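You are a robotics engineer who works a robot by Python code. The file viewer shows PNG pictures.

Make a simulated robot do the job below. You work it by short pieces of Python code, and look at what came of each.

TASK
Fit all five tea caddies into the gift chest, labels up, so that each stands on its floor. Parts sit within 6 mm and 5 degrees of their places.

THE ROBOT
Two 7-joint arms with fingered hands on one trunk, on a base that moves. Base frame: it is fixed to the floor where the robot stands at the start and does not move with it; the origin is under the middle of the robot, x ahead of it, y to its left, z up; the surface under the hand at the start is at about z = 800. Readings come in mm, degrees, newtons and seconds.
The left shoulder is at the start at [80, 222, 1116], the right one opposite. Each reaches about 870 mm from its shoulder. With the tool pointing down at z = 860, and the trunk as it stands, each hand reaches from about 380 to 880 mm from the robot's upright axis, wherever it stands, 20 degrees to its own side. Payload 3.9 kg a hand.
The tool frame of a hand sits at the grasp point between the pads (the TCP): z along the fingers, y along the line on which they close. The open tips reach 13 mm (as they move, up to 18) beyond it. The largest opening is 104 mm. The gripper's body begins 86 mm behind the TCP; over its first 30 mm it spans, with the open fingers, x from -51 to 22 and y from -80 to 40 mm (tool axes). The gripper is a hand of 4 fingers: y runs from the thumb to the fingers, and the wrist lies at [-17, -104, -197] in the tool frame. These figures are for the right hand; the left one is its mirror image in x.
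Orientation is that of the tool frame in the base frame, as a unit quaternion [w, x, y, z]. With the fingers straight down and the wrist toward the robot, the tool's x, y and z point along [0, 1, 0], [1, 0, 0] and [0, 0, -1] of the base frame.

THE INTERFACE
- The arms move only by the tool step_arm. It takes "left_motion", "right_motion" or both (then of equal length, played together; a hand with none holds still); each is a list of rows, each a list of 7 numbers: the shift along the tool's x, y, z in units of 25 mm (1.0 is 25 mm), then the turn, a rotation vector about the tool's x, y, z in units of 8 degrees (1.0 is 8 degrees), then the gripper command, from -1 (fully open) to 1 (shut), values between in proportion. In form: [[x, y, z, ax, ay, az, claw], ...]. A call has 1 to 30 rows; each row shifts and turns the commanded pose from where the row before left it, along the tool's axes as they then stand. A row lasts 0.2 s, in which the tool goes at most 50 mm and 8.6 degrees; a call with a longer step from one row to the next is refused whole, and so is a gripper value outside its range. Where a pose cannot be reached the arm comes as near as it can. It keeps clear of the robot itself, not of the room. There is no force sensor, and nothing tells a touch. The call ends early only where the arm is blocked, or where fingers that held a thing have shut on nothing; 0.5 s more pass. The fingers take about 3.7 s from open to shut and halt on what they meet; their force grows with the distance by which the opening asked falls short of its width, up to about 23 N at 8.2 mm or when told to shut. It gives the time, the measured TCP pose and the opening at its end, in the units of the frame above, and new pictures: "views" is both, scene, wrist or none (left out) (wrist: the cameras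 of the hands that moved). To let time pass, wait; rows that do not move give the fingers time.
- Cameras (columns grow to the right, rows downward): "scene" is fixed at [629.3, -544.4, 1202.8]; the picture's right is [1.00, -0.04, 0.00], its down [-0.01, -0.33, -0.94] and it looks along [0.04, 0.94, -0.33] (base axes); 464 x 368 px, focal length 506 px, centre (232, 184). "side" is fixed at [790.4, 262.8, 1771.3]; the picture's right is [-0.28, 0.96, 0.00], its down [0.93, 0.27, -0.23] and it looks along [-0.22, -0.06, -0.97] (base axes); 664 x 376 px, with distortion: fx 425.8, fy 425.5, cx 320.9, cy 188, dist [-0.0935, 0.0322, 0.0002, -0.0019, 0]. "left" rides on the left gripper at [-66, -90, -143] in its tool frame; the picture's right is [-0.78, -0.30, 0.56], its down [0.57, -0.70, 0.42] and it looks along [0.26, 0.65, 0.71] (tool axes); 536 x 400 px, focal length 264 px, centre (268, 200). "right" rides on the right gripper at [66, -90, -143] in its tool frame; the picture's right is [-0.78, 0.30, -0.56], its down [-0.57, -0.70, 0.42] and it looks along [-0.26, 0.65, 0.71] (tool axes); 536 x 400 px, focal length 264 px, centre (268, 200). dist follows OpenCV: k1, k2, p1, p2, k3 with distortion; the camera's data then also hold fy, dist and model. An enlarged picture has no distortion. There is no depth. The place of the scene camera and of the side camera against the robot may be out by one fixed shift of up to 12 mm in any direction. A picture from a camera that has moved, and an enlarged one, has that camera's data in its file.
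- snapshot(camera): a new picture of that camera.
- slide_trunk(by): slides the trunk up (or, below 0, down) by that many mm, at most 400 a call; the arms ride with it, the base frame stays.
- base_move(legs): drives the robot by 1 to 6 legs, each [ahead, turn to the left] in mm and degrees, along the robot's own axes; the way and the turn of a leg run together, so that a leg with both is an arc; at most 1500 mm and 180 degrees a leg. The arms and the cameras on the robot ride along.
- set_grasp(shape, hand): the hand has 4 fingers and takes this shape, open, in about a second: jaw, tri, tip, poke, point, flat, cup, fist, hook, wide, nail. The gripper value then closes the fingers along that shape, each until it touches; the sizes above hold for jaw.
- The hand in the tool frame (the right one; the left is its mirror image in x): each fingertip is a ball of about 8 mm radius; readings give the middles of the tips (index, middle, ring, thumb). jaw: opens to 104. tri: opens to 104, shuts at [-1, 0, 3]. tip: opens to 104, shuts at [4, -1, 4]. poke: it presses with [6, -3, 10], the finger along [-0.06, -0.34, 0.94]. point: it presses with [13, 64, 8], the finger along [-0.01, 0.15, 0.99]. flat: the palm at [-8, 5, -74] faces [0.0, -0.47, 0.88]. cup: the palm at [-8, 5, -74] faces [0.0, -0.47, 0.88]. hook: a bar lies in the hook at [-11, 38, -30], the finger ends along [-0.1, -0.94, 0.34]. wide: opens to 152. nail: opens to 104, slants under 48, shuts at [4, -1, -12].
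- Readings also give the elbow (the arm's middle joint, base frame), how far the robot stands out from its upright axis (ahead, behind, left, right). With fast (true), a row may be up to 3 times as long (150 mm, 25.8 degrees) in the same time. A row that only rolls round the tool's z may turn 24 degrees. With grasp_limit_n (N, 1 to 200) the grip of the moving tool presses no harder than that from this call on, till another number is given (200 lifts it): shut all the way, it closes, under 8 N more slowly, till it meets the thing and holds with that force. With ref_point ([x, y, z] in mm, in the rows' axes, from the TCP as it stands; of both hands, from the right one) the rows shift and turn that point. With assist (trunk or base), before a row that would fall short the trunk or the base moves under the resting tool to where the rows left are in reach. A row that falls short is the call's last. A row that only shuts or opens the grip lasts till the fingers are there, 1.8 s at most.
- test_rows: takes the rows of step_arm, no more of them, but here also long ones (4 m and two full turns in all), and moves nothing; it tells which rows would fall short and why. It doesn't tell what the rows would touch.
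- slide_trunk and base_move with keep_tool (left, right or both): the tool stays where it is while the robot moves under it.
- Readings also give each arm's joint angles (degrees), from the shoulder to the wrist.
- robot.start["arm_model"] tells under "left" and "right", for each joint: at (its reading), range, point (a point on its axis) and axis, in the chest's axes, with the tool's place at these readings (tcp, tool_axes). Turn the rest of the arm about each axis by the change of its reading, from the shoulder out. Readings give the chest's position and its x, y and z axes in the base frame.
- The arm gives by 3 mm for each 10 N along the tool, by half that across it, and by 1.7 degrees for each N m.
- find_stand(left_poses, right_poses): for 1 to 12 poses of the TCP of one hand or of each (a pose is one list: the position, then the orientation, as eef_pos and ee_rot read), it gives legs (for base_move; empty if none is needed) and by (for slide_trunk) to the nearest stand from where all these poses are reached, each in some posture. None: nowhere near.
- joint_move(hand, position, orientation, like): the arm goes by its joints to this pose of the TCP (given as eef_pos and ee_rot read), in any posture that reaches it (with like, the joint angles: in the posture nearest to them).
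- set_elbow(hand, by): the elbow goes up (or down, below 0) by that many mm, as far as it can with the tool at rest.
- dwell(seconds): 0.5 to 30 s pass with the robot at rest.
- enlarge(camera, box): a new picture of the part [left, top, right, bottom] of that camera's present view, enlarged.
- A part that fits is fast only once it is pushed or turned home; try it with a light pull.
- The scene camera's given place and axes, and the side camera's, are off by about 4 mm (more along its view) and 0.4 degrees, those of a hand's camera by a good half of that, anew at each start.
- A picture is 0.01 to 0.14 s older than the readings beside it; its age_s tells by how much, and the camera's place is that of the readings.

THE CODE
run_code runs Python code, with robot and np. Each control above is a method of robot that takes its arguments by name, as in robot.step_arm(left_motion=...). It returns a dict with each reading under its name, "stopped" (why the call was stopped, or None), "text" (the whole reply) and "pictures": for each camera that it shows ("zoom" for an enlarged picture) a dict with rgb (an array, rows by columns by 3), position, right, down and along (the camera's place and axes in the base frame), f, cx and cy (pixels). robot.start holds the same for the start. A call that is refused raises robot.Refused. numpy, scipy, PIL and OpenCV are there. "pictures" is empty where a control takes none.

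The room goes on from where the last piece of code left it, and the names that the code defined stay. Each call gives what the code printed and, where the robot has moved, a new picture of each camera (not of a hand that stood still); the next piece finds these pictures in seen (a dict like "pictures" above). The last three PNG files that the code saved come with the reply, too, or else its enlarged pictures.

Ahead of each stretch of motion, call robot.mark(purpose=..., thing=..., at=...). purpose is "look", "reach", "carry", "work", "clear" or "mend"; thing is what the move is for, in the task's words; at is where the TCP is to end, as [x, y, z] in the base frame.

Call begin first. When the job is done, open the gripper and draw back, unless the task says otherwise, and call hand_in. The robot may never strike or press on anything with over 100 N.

Request:
begin()

```text
The code runs in /workdir/runs/start0.
clock: 0.0
left_eef_pos: [479.7, 368.9, 1117.7]
left_ee_rot: [0.0, 0.707, 0.707, 0.0]
left_gripper_width: 103.7
left_shape: jaw
left_fingertips: [[-11.5, 59.1, 3.1], [10.4, 59.9, 3.7], [34.8, 60.1, 0.3], [0.7, -60.6, 1.4]]
left_joint angles: [29.2, 60.2, 19.6, 125.5, 66.4, -115.0, 30.2]
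left_elbow: [204.7, 466.8, 1017.6]
right_eef_pos: [467.6, -17.0, 1126.7]
right_ee_rot: [0.0, 0.707, 0.707, 0.0]
right_gripper_width: 103.6
right_shape: jaw
right_fingertips: [[12.0, 59.2, 3.0], [-10.8, 60.2, 4.4], [-34.8, 59.1, 0.1], [-0.3, -59.7, 0.8]]
right_joint angles: [94.3, 55.0, -49.6, 107.9, -103.7, 102.0, -111.0]
right_elbow: [329.9, -361.3, 1215.6]
trunk travel left (down, up): [-566.0, 374.0]
robot x, y, heading: [0.9, -1.6, -0.0]
stands out: [559.0, 235.0, 546.0, 428.0]
chest position: [0.5, 0.5, 1112.4]
chest axes: [[1.0, 0.0, -0.0002], [0.0, 1.0, -0.0001], [0.0002, 0.0001, 1.0]]
at 0 s; pictures: scene, right, left, side
```

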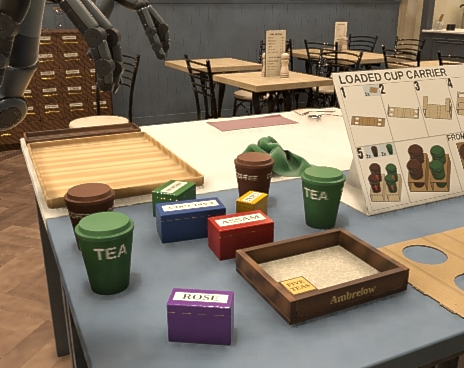

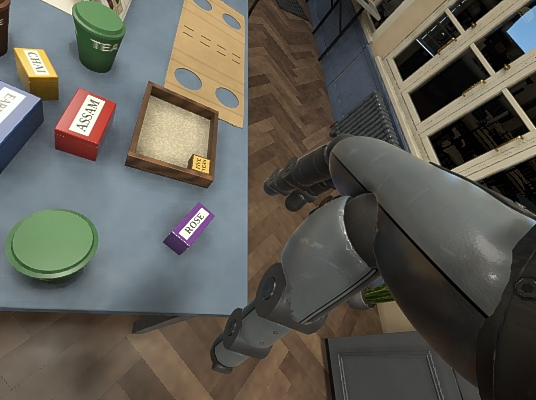

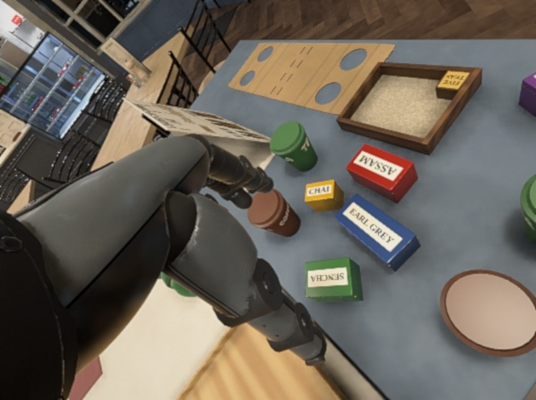

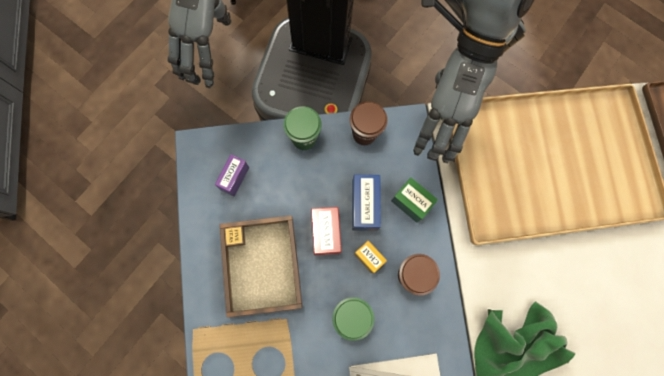

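```python
from PIL import Image
import cv2
print(robot.start.keys())
for k,v in robot.start['pictures'].items():
    print(k,{a:(b if a!='rgb' else b.shape) for a,b in v.items()})
z1=robot.enlarge(camera='side',box=[200,195,330,330])
z2=robot.enlarge(camera='side',box=[300,160,450,290])
z3=robot.enlarge(camera='scene',box=[220,210,420,340])
for z in (z1,z2,z3):
    v=z['pictures']['zoom'];print({a:(b if a!='rgb' else b.shape) for a,b in v.items()})
print(z1['text'])
print(robot.start['arm_model'])
```

```text
dict_keys(['stopped', 'text', 'clock', 'left_eef_pos', 'left_ee_rot', 'left_gripper_width', 'left_shape', 'left_fingertips', 'left_joint angles', 'left_elbow', 'right_eef_pos', 'right_ee_rot', 'right_gripper_width', 'right_shape', 'right_fingertips', 'right_joint angles', 'right_elbow', 'trunk travel left (down, up)', 'robot x, y, heading', 'stands out', 'chest position', 'chest axes', 'pictures', 'arm_model'])
scene {'position': array([ 629.3, -544.4, 1202.8]), 'right': array([ 0.9993, -0.037 ,  0.    ]), 'down': array([-0.0122, -0.3292, -0.9442]), 'along': array([ 0.035 ,  0.9435, -0.3295]), 'f': 505.5, 'cx': 232.0, 'cy': 184.0, 'age_s': 0.068, 'rgb': (368, 464, 3)}
right {'position': array([ 378.3,   50.9, 1269.5]), 'right': array([ 0.2976, -0.775 ,  0.5574]), 'down': array([-0.7004, -0.574 , -0.4243]), 'along': array([ 0.6489, -0.2641, -0.7136]), 'f': 264.1, 'cx': 268.0, 'cy': 200.0, 'age_s': 0.045, 'rgb': (400, 536, 3)}
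left {'position': array([ 391.3,  301.8, 1260.2]), 'right': array([-0.2958, -0.7758, -0.5572]), 'down': array([-0.7015,  0.5724, -0.4246]), 'along': array([ 0.6484,  0.2653, -0.7136]), 'f': 264.1, 'cx': 268.0, 'cy': 200.0, 'age_s': 0.047, 'rgb': (400, 536, 3)}
side {'position': array([ 790.4,  262.8, 1771.3]), 'right': array([-0.2813,  0.9596,  0.    ]), 'down': array([ 0.9349,  0.2741, -0.2254]), 'along': array([-0.2163, -0.0634, -0.9743]), 'f': 425.8, 'cx': 320.9, 'cy': 188.0, 'fy': 425.5, 'dist': array([-0.0935,  0.0322,  0.0002, -0.0019,  0.    ]), 'model': 'radial', 'age_s': 0.057, 'rgb': (376, 664, 3)}
{'position': array([ 790.4,  262.8, 1771.3]), 'right': array([-0.2813,  0.9596,  0.    ]), 'down': array([ 0.9349,  0.2741, -0.2254]), 'along': array([-0.2163, -0.0634, -0.9743]), 'f': 1167.9, 'cx': 487.4, 'cy': -19.4, 'age_s': 0.057, 'rgb': (377, 664, 3)}
{'position': array([ 790.4,  262.8, 1771.3]), 'right': array([-0.2813,  0.9596,  0.    ]), 'down': array([ 0.9349,  0.2741, -0.2254]), 'along': array([-0.2163, -0.0634, -0.9743]), 'f': 1215.2, 'cx': 174.6, 'cy': 80.8, 'age_s': 0.057, 'rgb': (377, 664, 3)}
{'position': array([ 629.3, -544.4, 1202.8]), 'right': array([ 0.9993, -0.037 ,  0.    ]), 'down': array([-0.0122, -0.3292, -0.9442]), 'along': array([ 0.035 ,  0.9435, -0.3295]), 'f': 1172.8, 'cx': 27.8, 'cy': -27.1, 'age_s': 0.068, 'rgb': (368, 464, 3)}
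2.74 times; it has an f, cx and cy of its own
{'left': {'at': [29.18, 60.16, 19.59, 125.48, 66.36, -114.98, 30.15], 'range': [[-66.0, 170.0], [-23.0, 147.0], [-147.0, 147.0], [2.0, 144.0], [-164.0, 164.0], [-115.0, 115.0], [-172.0, 172.0]], 'point': [[69.8, 153.4, 0.1], [79.8, 222.2, 2.6], [110.8, 295.0, -32.9], [204.2, 466.3, -94.7], [265.7, 437.7, -4.2], [376.6, 385.4, 201.9], [409.7, 385.3, 157.9]], 'axis': [[0.0001, -0.9553, -0.2956], [0.873, -0.1441, 0.4659], [-0.3568, -0.84, 0.4087], [0.606, -0.5411, -0.5831], [-0.3718, 0.4554, -0.8089], [-0.4012, -0.8647, -0.3023], [-0.6018, 0.0, 0.7986]], 'slides': [False, False, False, False, False, False, False], 'tcp': [481.0, 368.5, 5.3], 'tool_axes': [[0.0, 1.0, 0.0], [1.0, 0.0, 0.0], [0.0, 0.0, -1.0]]}, 'right': {'at': [94.28, 54.97, -49.58, 107.95, -103.71, 102.04, -110.96], 'range': [[-66.0, 170.0], [-23.0, 147.0], [-147.0, 147.0], [2.0, 144.0], [-164.0, 164.0], [-115.0, 115.0], [-172.0, 172.0]], 'point': [[69.8, -153.7, 0.1], [90.3, -216.6, 21.2], [158.7, -265.9, 41.8], [330.6, -357.7, 103.9], [373.5, -267.1, 156.1], [363.2, -33.4, 208.9], [396.3, -33.4, 165.0]], 'axis': [[-0.0001, -0.9554, 0.2954], [0.0748, -0.2946, -0.9527], [0.7881, -0.5679, 0.2375], [-0.4531, -0.2741, 0.8483], [0.1535, 0.9134, 0.3771], [-0.7458, 0.3575, -0.5622], [0.602, 0.0001, -0.7985]], 'slides': [False, False, False, False, False, False, False], 'tcp': [467.7, -16.6, 12.4], 'tool_axes': [[-0.0004, 1.0, -0.0001], [1.0, 0.0004, 0.0002], [0.0002, -0.0001, -1.0]]}}
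at 0 s; pictures: 002_zoom.png, 003_zoom.png, 004_zoom.png
```

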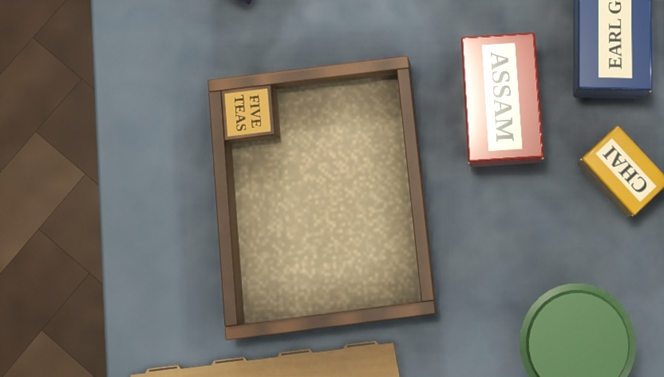

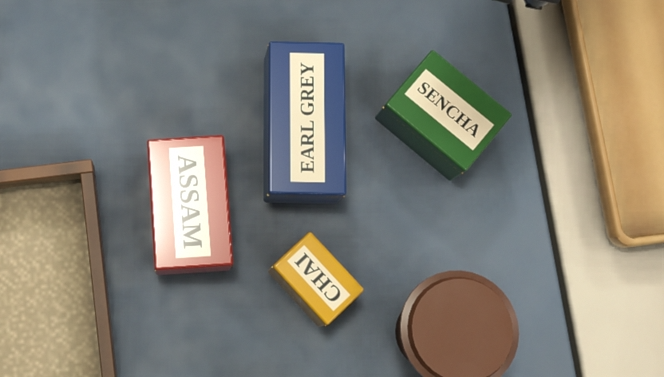

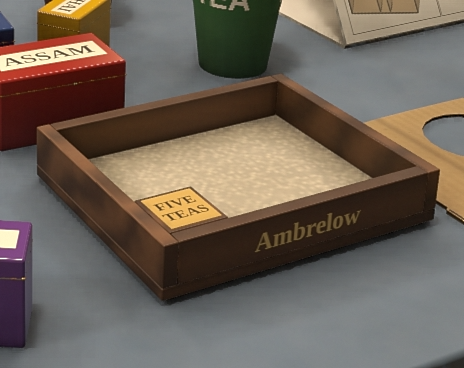

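```python
Z={}
def zoom(name,cam,box,scale=2):
    v=robot.enlarge(camera=cam,box=[float(b) for b in box])['pictures']['zoom']
    Z[name]=v
    im=Image.fromarray(v['rgb']); im=im.resize((im.width*scale,im.height*scale),Image.LANCZOS); im.save(name+'.png')
    return v
def proj(v,P):
    P=np.atleast_2d(np.array(P,float))-v['position']
    x=P@v['right'];y=P@v['down'];z=P@v['along']
    x=x/z;y=y/z
    if 'dist' in v:
        k1,k2,p1,p2,k3=v['dist'];r2=x*x+y*y
        rad=1+k1*r2+k2*r2*r2+k3*r2**3
        x,y=x*rad+2*p1*x*y+p2*(r2+2*x*x), y*rad+p1*(r2+2*y*y)+2*p2*x*y
    return np.stack([v['f']*x+v['cx'],v.get('fy',v['f'])*y+v['cy']],1)
def ray(v,u):
    d=v['right']*(u[0]-v['cx'])/v['f']+v['down']*(u[1]-v['cy'])/v['f']+v['along']
    return v['position'],d/np.linalg.norm(d)
def bp(v,u,z):
    o,d=ray(v,u);return o+d*(z-o[2])/d[2]
def tri(obs):
    A=np.zeros((3,3));b=np.zeros(3)
    for v,u in obs:
        o,d=ray(v,u);M=np.eye(3)-np.outer(d,d);A+=M;b+=M@o
    P=np.linalg.solve(A,b)
    return P,[np.linalg.norm(np.cross(P-ray(v,u)[0],ray(v,u)[1])) for v,u in obs]
zoom('s_chest','side',[205,208,315,322])
zoom('c_chest','scene',[228,215,416,335],3)
zoom('r_chest','right',[115,72,235,195])
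```

```text
at 0 s; pictures: s_chest.png, c_chest.png, r_chest.png
```

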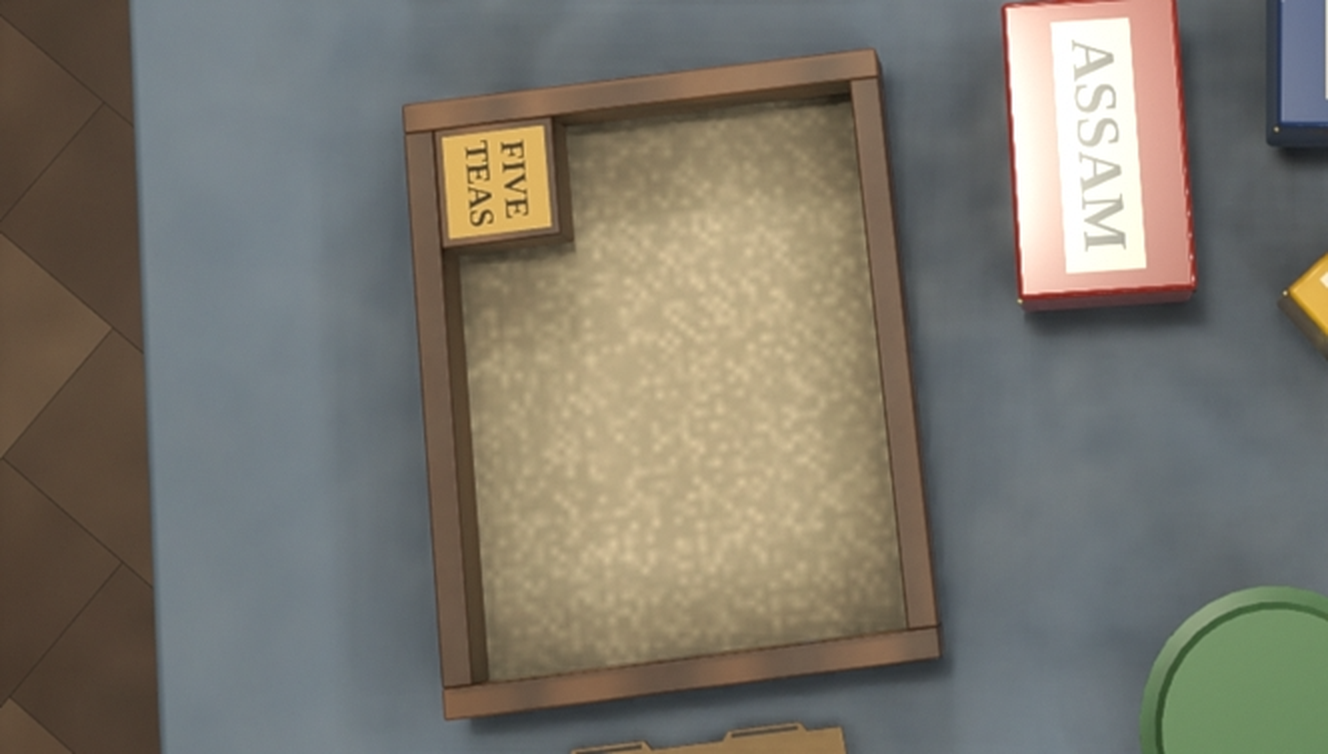

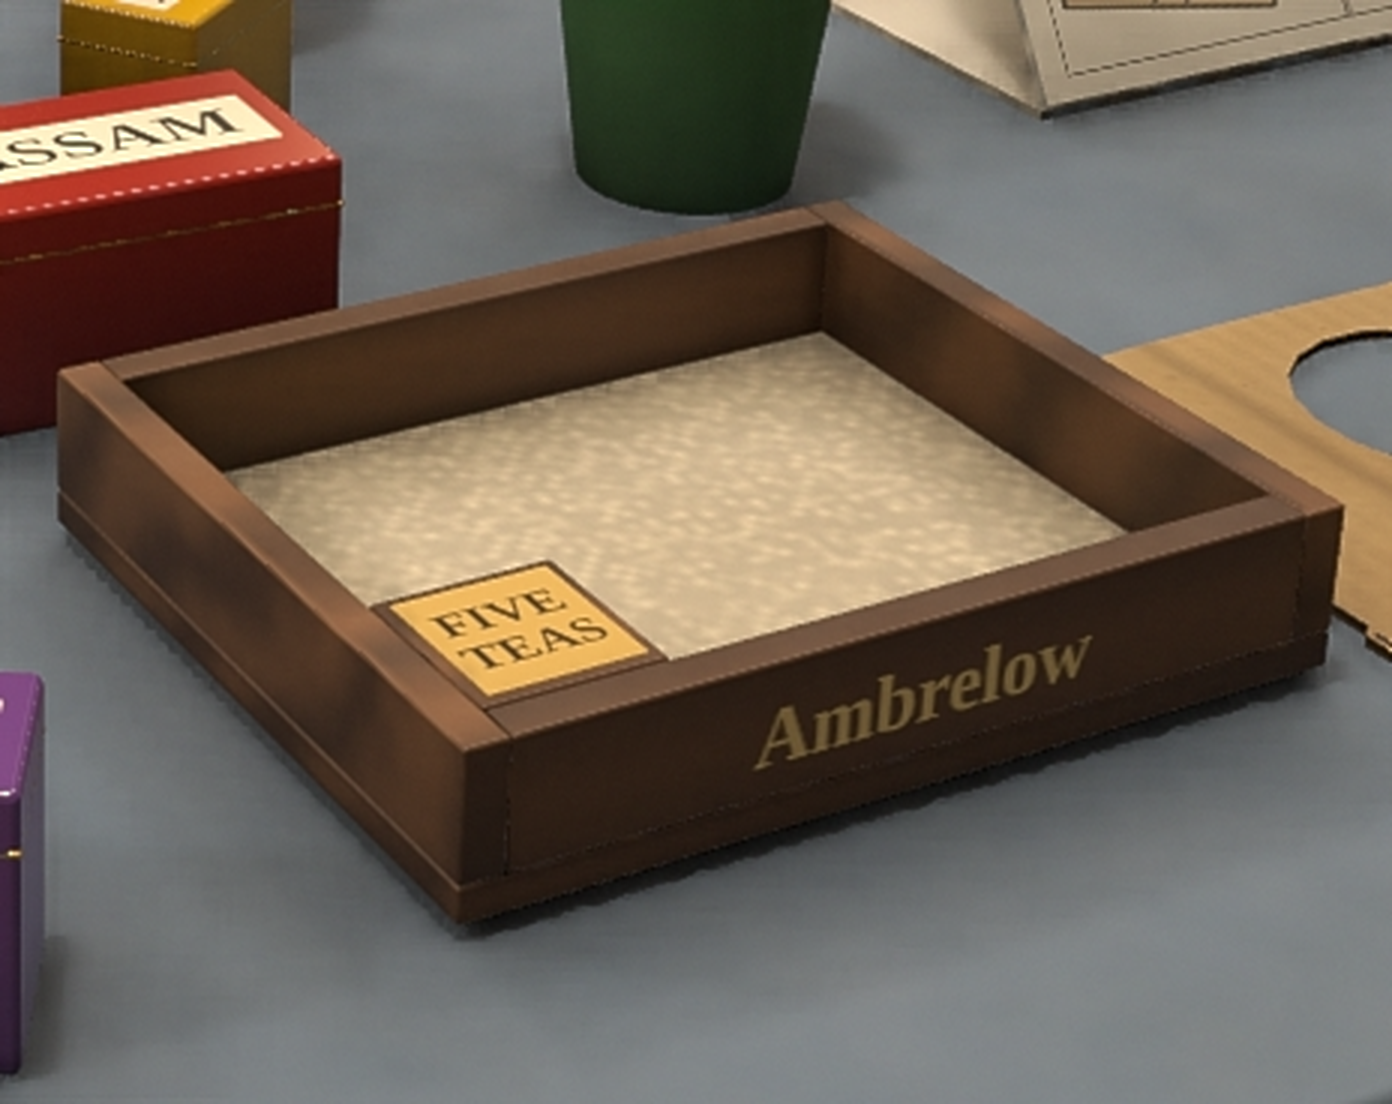

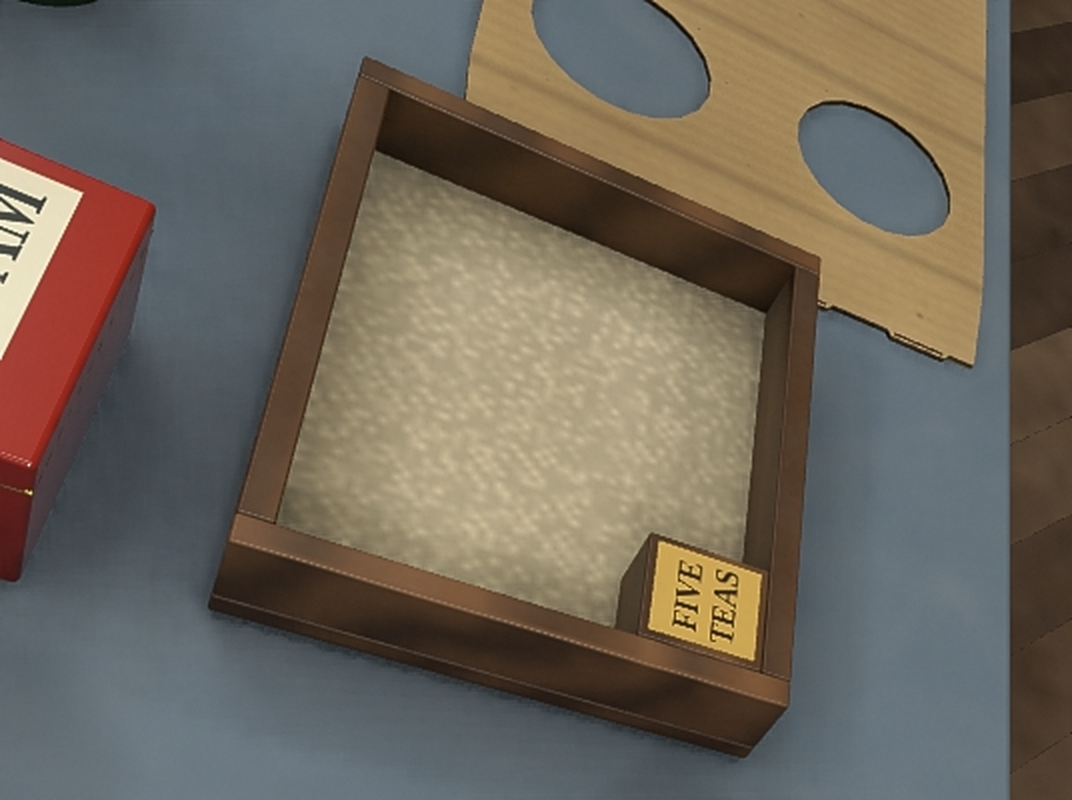

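```python
zoom('l_chest','left',[328,50,492,165])
zoom('l_cad','left',[295,135,430,310],3)
zoom('s_cad','side',[300,165,445,280])
```

```text
at 0 s; pictures: l_chest.png, l_cad.png, s_cad.png
```

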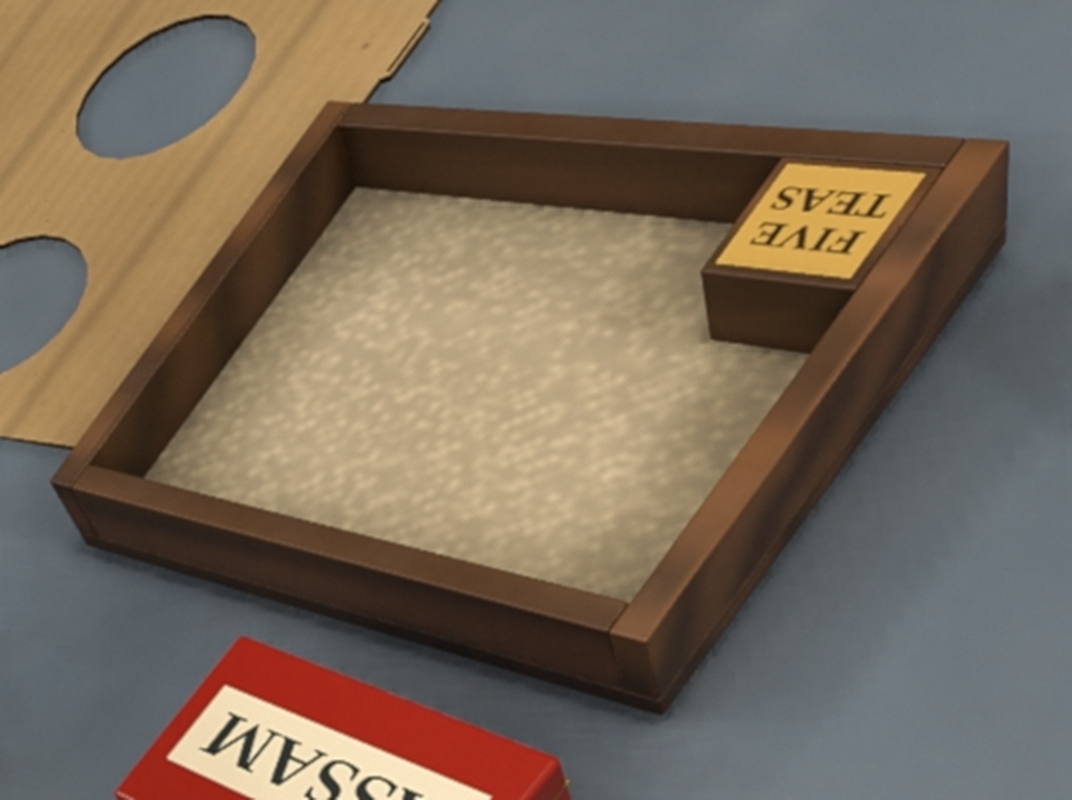

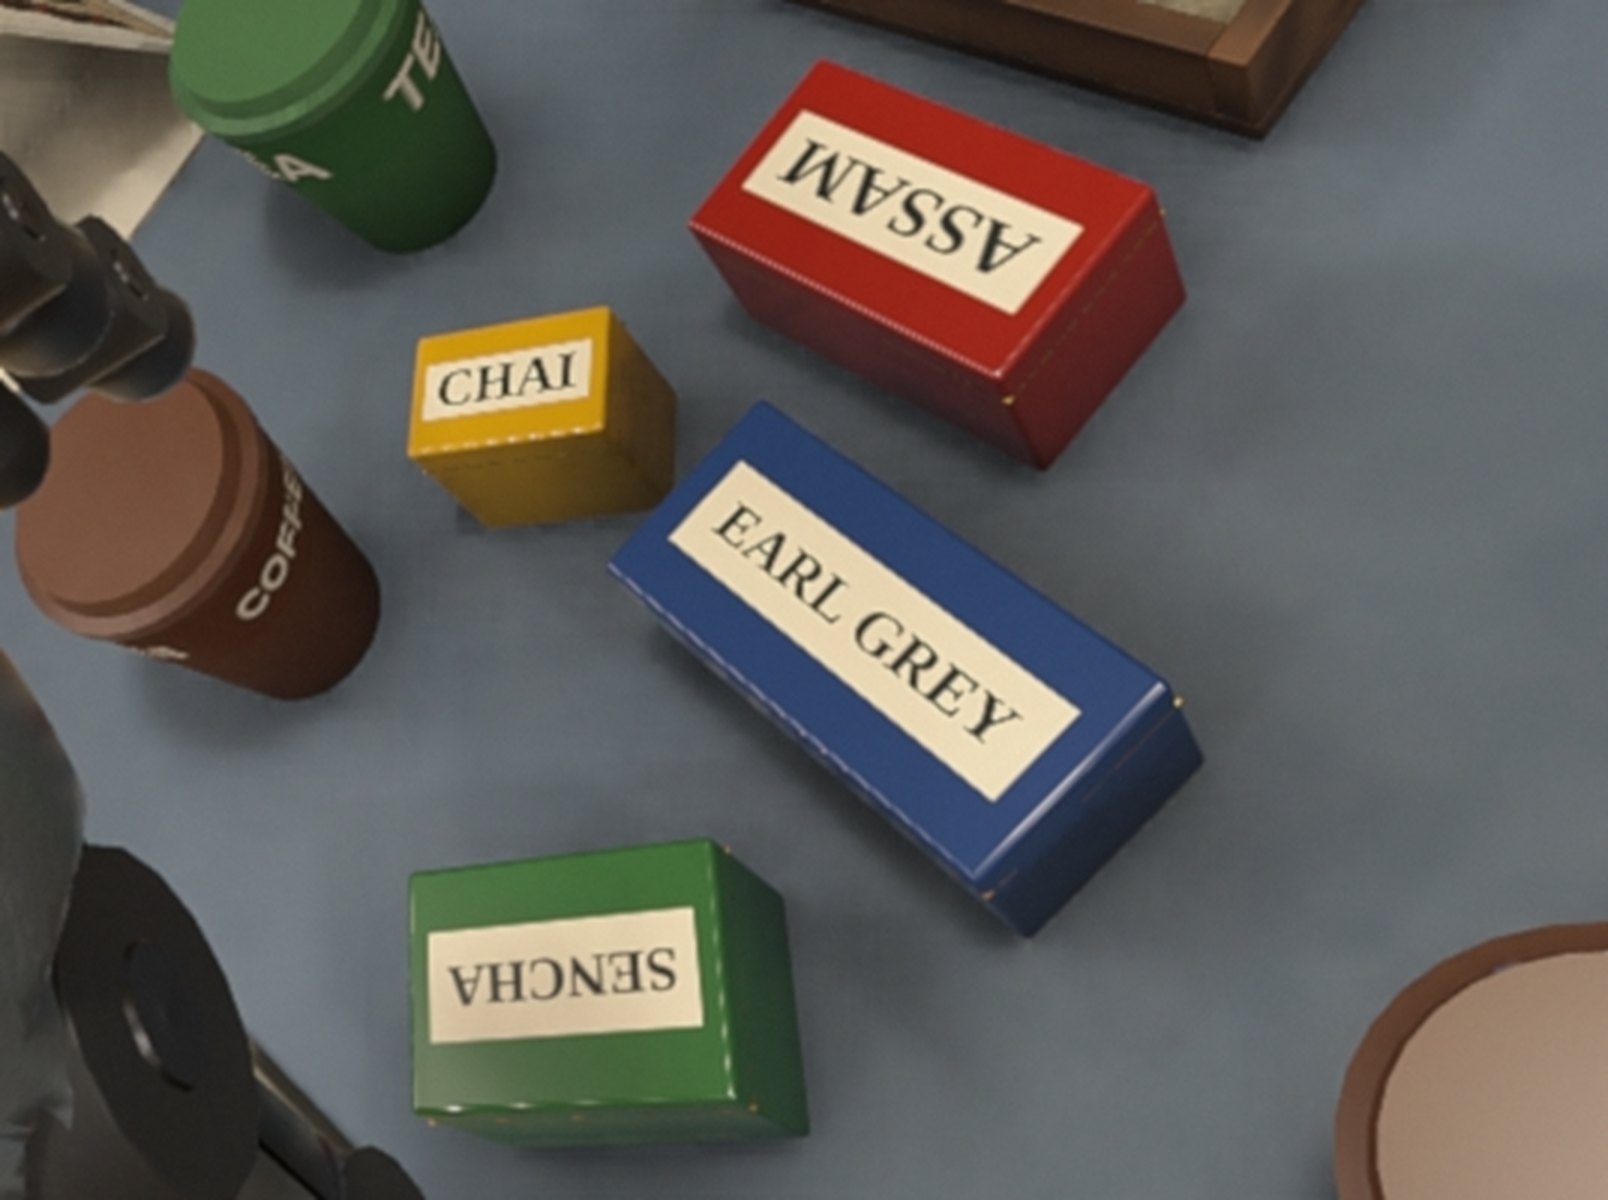

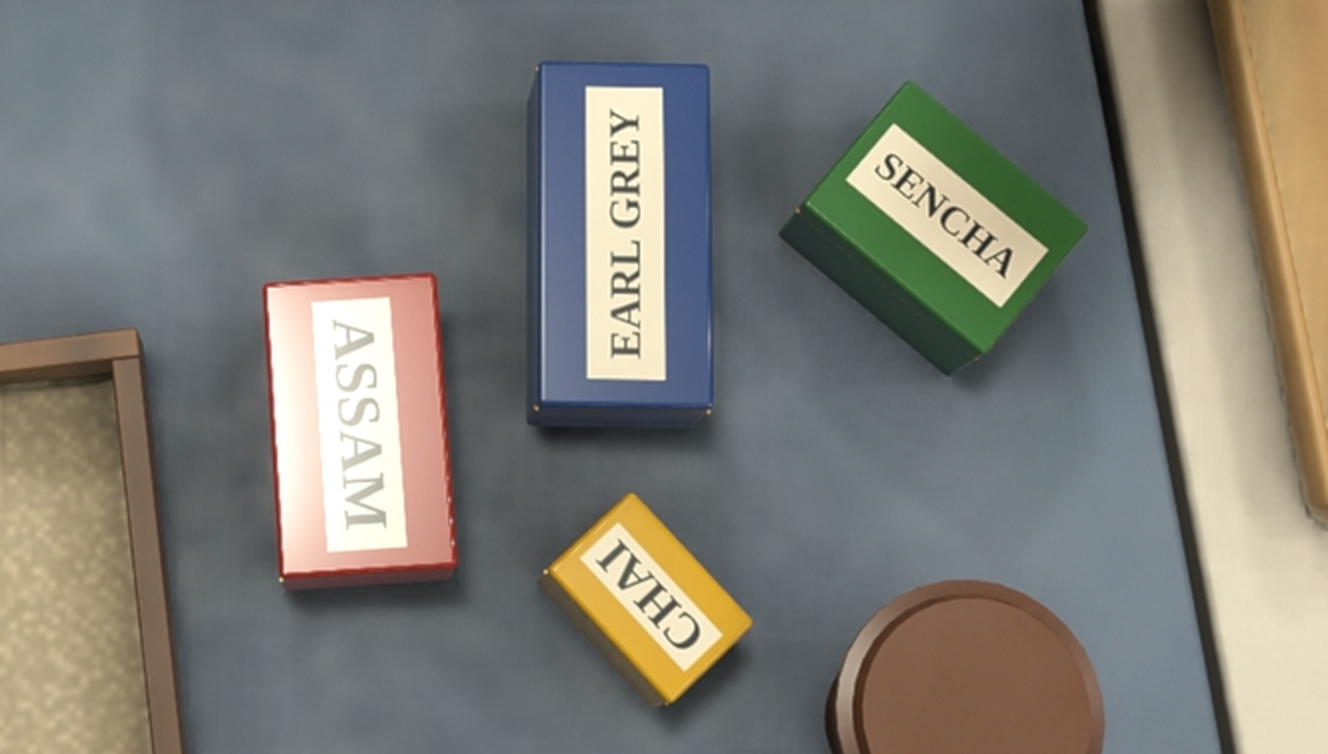

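```python
zoom('c_cad','scene',[145,170,285,270],3)
zoom('c_rose','scene',[155,275,250,355],2)
zoom('r_cad','right',[0,35,130,180],3)
```

```text
at 0 s; pictures: c_cad.png, c_rose.png, r_cad.png
```

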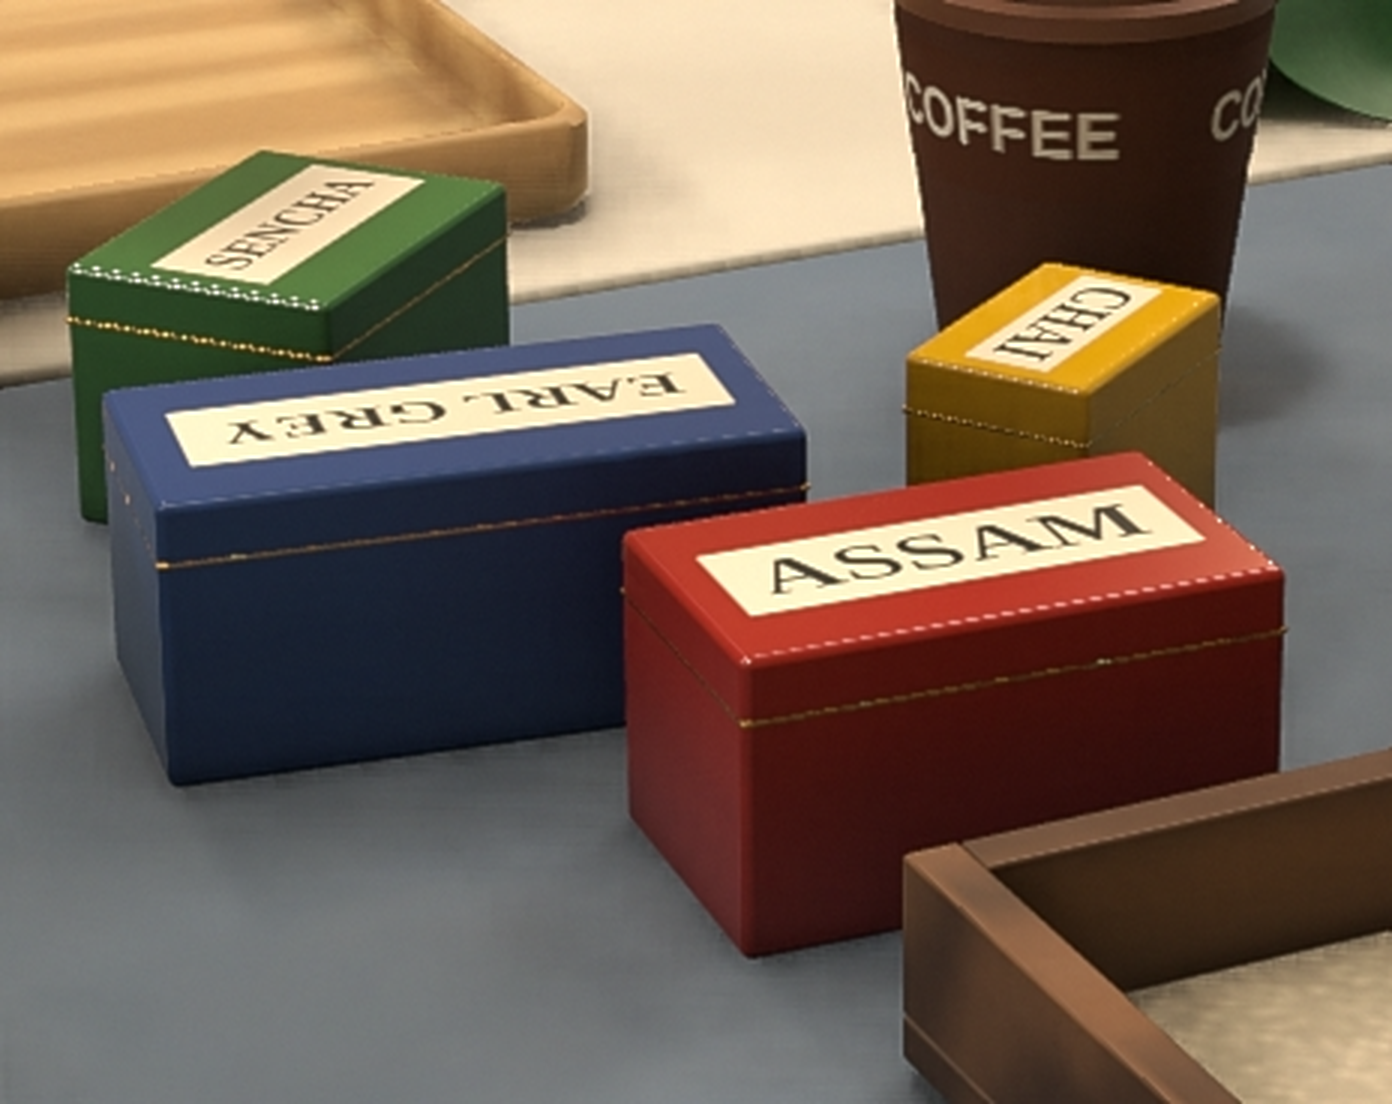

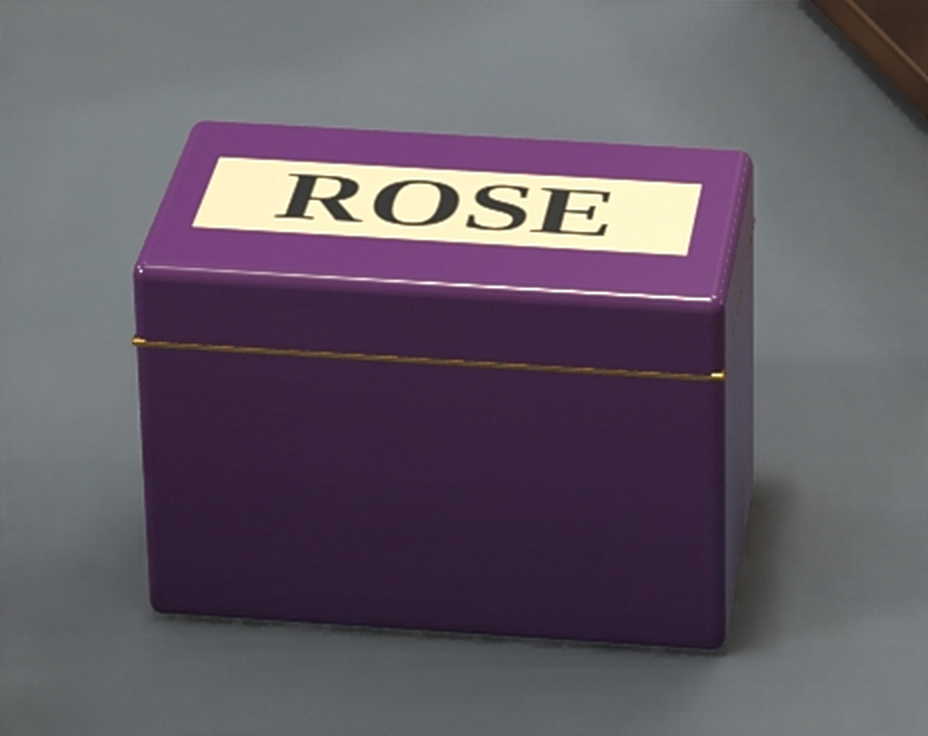

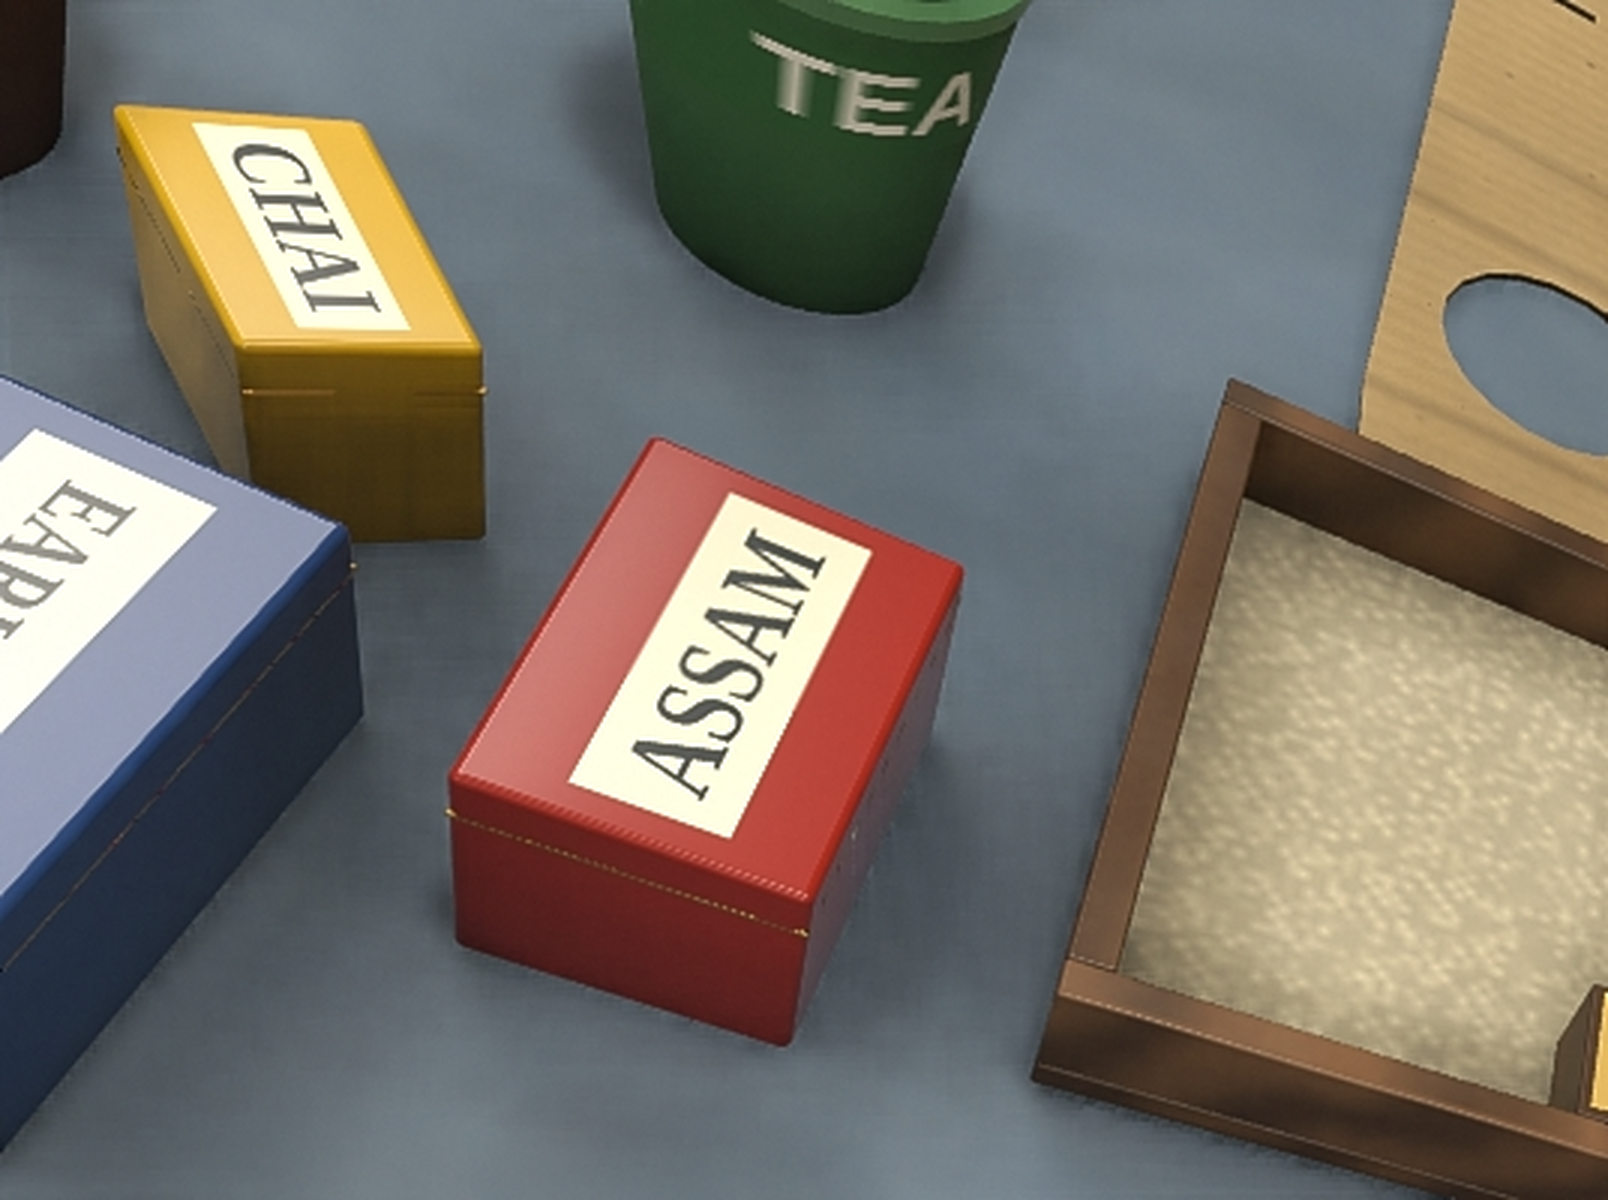

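```python
zoom('r_rose','right',[150,190,230,265],2)
zoom('s_rose','side',[200,145,265,207],2)
zoom('l_rose','left',[456,50,536,130],2)
```

```text
at 0 s; pictures: r_rose.png, s_rose.png, l_rose.png
```

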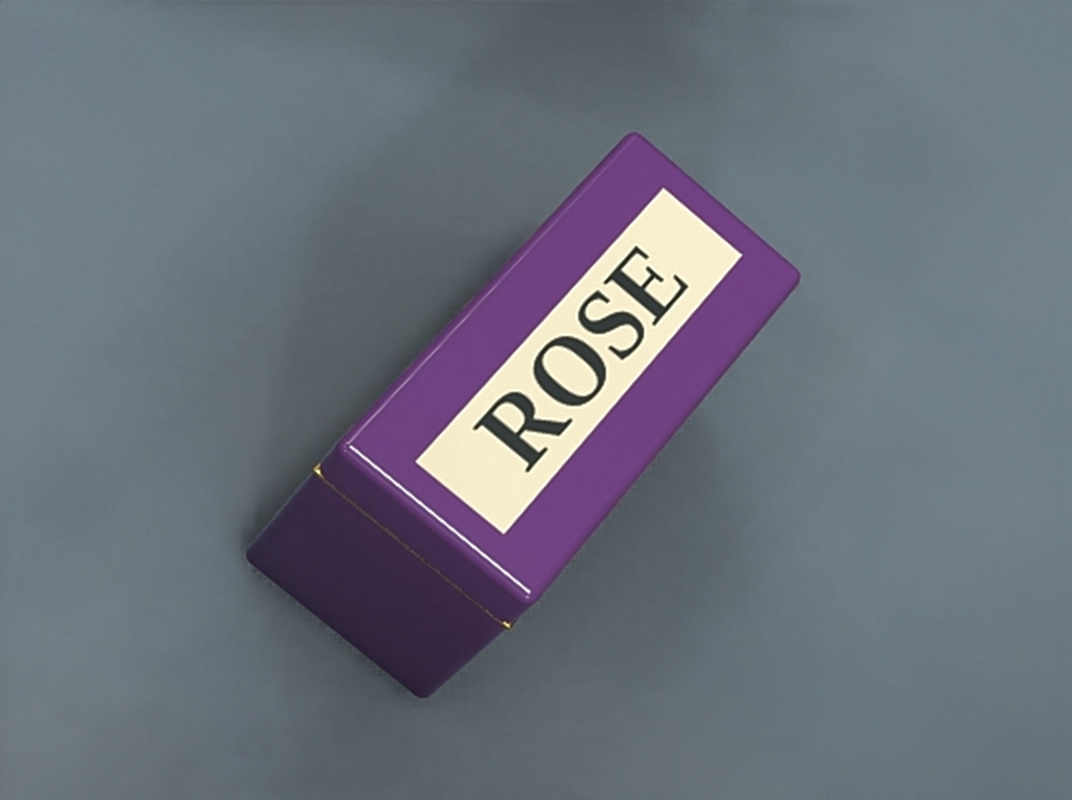

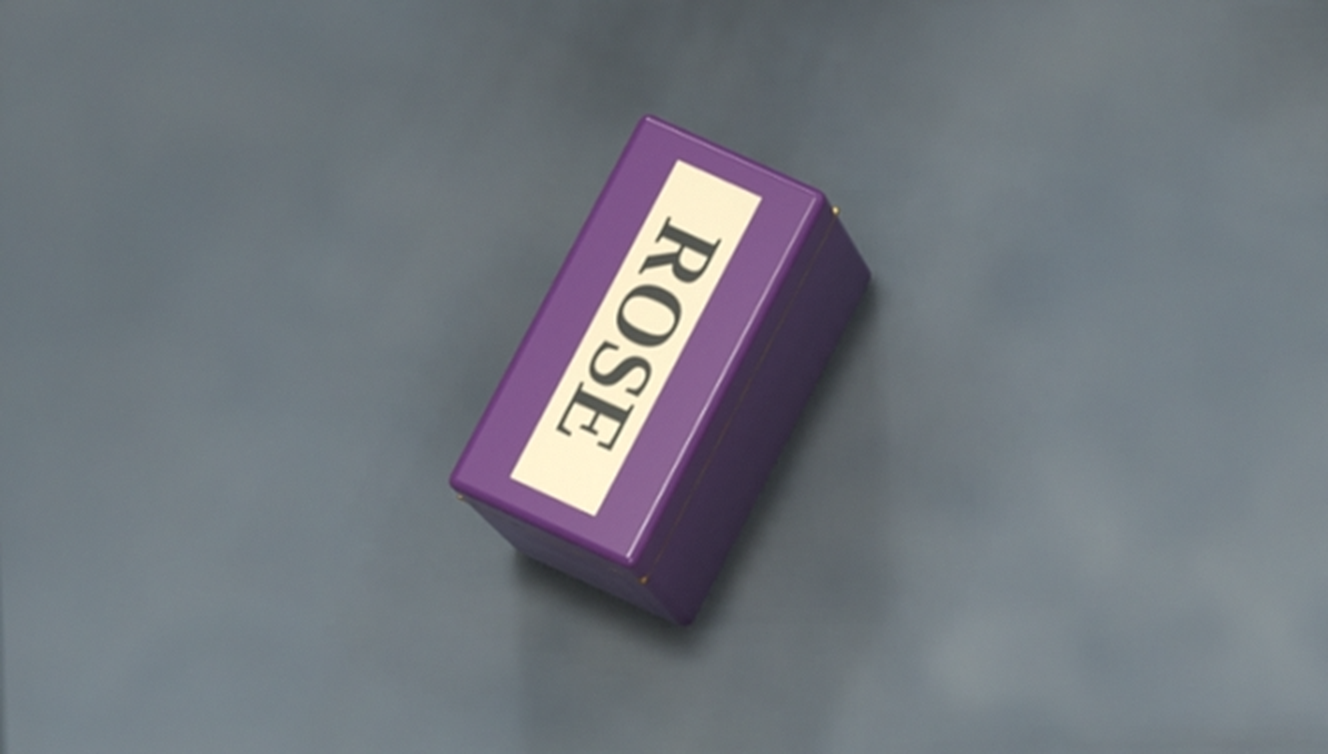

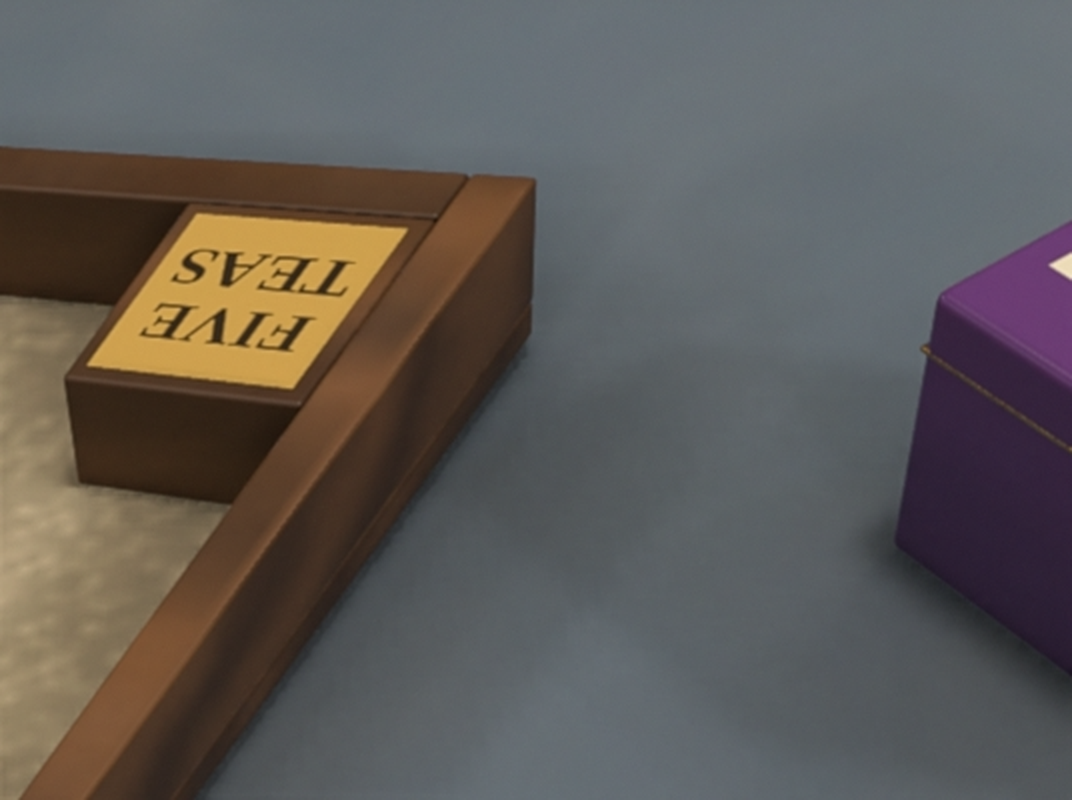

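```python
from scipy.optimize import least_squares
from scipy.spatial.transform import Rotation as Rot
np.set_printoptions(precision=2,suppress=True,linewidth=160)
SC={'s_chest':2,'c_chest':3,'r_chest':2,'l_chest':2,'l_cad':3,'s_cad':2,'c_cad':3,'c_rose':2,'r_cad':3,'r_rose':2,'s_rose':2,'l_rose':2}
OBS=[]
def add(img,obj,**k):
    for n,u in k.items(): OBS.append((img,obj,n,np.array(u)/SC[img]))
add('s_chest','chest',O00=(403,105),O01=(876,48),O11=(942,657),O10=(444,719),I00=(433,131),I01=(850,81),I11=(908,628),I10=(472,684),B=(561,233),L00=(442,138),L01=(544,125),L11=(553,227),L10=(449,240))
add('c_chest','chest',O00=(467,750),O10=(1343,506),O11=(838,201),O01=(58,371),I00=(487,710),I10=(1269,495),I11=(828,223),I01=(126,382),I11f=(822,333),O00b=(460,925),O10b=(1326,662),O01b=(59,520),L00=(487,698),L10=(651,652),L11=(547,565),L01=(389,604))
add('r_chest','chest',O00=(789,707),O10=(821,259),O11=(365,57),O01=(229,542),I00=(762,672),I10=(795,266),I11=(389,89),I01=(275,522),I11f=(376,151),I10f=(765,313),O00b=(746,757),O01b=(209,608),L00=(755,662),L10=(761,574),L11=(659,541),L01=(647,629))
add('l_chest','chest',O00=(1009,141),O10=(329,101),O11=(51,484),O01=(646,641),I00=(945,166),I10=(339,126),I11=(90,465),I01=(628,603),I10f=(356,187),O01b=(665,713),O11b=(87,543),L00=(926,173),L10=(789,164),L11=(716,264),L01=(850,279),B=(702,272),Bf=(711,338))
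add('s_cad','assam',TL=(389,297),TR=(408,546),BR=(329,551),BL=(311,301))
add('l_cad','assam',TL=(1013,314),TR=(742,187),BR=(803,111),BL=(1084,229))
add('c_cad','assam',TL=(696,557),TR=(1141,485),BR=(1206,540),BL=(750,616))
add('r_cad','assam',TL=(569,782),TR=(731,492),BR=(872,550),BL=(732,838))
add('s_cad','earl',TL=(588,379),TR=(586,87),BR=(663,88),BL=(666,380))
add('l_cad','earl',TL=(741,461),TR=(1082,712),BR=(994,802),BL=(668,539))
add('c_cad','earl',TL=(736,403),TR=(192,466),BR=(164,413),BL=(698,353))
add('r_cad','earl',TL=(217,509),BL=(36,429))
add('s_cad','sencha',TL=(893,124),TR=(1049,250),BR=(1001,307),BL=(846,180))
add('l_cad','sencha',TL=(703,1025),TR=(431,1042),BR=(429,934),BL=(693,907))
add('c_cad','sencha',TL=(153,268),TR=(317,166),BR=(425,180),BL=(267,283))
add('s_cad','chai',TL=(685,671),TR=(581,558),BR=(618,523),BL=(723,636))
add('l_cad','chai',TL=(427,366),TR=(593,338),BR=(589,394),BL=(421,422))
add('c_cad','chai',TL=(1163,289),TR=(1044,371),BR=(963,356),BL=(1084,276))
add('r_cad','chai',TL=(308,130),TR=(411,330),BR=(298,327),BL=(192,123))
add('c_rose','rose',TL=(219,157),TR=(702,184),BR=(688,255),BL=(192,227))
add('r_rose','rose',TL=(416,461),TR=(663,187),BR=(742,255),BL=(503,534))
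add('s_rose','rose',TL=(762,198),TR=(595,516),BR=(510,476),BL=(678,160))
NAMES=['assam','earl','sencha','chai','rose']
CAM={'s':0,'c':1,'r':2,'l':3}
def corr(v,c):
    # c: 6 numbers in camera axes: shift mm, rotation deg
    R=np.stack([v['right'],v['down'],v['along']],1)
    U,_,Vt=np.linalg.svd(R);R=U@Vt
    R2=R@Rot.from_rotvec(np.radians(c[3:6])).as_matrix()
    w=dict(v);w['position']=v['position']+R@c[:3];w['right'],w['down'],w['along']=R2.T
    return w
def Rz(a): return Rot.from_euler('z',a,degrees=True).as_matrix()
def chest_pt(p,n):
    x,y,a,L,W,t,z0,zf,zt,bu,bv,zb,l0,l1,m0,m1=p
    if n[0]=='B': q=[bu,bv,zf if n=='Bf' else zb]
    else:
        i,j=int(n[1]),int(n[2]);z={'':zt,'f':zf,'b':z0}[n[3:]]
        if n[0]=='O': q=[[-t,L+t][i],[-t,W+t][j],z]
        if n[0]=='I': q=[L*i,W*j,z]
        if n[0]=='L': q=[[l0,l1][i],[m0,m1][j],zb]
    return Rz(a)@np.array(q)+[x,y,0]
SG={'TL':(-1,1),'TR':(1,1),'BR':(1,-1),'BL':(-1,-1)}
def lab_pt(p,n):
    x,y,z,a,l,w=p;s=SG[n]
    return Rz(a)@np.array([s[0]*l/2,s[1]*w/2,0])+[x,y,z]
x0=[0]*24+[700,-10,22,185,140,10,800,806,836,40,40,835,3,37,3,37]
for nme in NAMES:
    P={n:bp(Z[i],u,855) for i,o,n,u in OBS if o==nme and i[0]=='s'}
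    d=P['TR']-P['TL'];c=sum(P.values())/4
    x0+=[*c,np.degrees(np.arctan2(d[1],d[0])),np.linalg.norm(d),np.linalg.norm(P['TL']-P['BL'])]
x0=np.array(x0,float)
def res(x,pr=True):
    r=[]
    V={i:corr(Z[i],x[6*CAM[i[0]]:][:6]) for i in SC}
    for i,o,n,u in OBS:
        P=chest_pt(x[24:40],n) if o=='chest' else lab_pt(x[40+6*NAMES.index(o):][:6],n)
        v=V[i];d=(P-v['position'])@v['along']
        r+=list((proj(v,P)[0]-u)*d/v['f']/0.3)
    if pr:
        for k in range(4):
            s=(8,8,9,.4,.4,.4) if k<2 else (2,2,3,.25,.25,.25)
            r+=list(x[6*k:6*k+6]/s)
    return np.array(r)
sol=least_squares(res,x0);X=sol.x
print(np.sqrt(np.mean(res(X,False)**2))*0.3, np.abs(res(X,False)).max()*.3)
print(X[:24].reshape(4,6));print(X[24:40]);print(X[40:].reshape(5,6))
sd=np.sqrt(np.diag(np.linalg.inv(sol.jac.T@sol.jac)));print(sd[24:46])
for i in ['s_cad','c_cad']: print(corr(Z[i],X[6*CAM[i[0]]:][:6])['position']-Z[i]['position'])
```

```text
0.2387637295402426 1.3014631655374942
[[ 3.05 -1.25 14.77  0.11  0.11 -0.23]
 [-3.    4.14 15.03  0.03 -0.11  0.07]
 [ 0.93  0.5   2.31  0.09 -0.24  0.38]
 [-1.27 -0.28 -2.47 -0.22  0.04  0.21]]
[725.15  30.94  23.53 177.56 138.68   9.69 809.93 817.59 844.01  38.63  39.26 844.52   2.6   36.39   2.74  36.7 ]
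[[ 668.41  244.08  860.57   20.31   82.14   25.68]
 [ 581.9   310.95  860.62 -164.45   99.01   25.86]
 [ 546.08  411.9   860.76   65.35   65.61   25.36]
 [ 695.35  350.23  860.71 -121.3    49.05   17.1 ]
 [ 607.4     7.14  860.25   -8.16   65.58   17.23]]
[2.98 1.91 0.14 1.28 1.   0.1  3.89 3.85 3.67 0.34 0.35 3.66 0.14 0.3  0.15 0.3  2.65 1.7  3.56 0.18 0.61 0.24]
[ -5.22   1.65 -14.11]
[-2.52 12.93 -8.86]
at 0 s; pictures: none, as the robot has not moved
```

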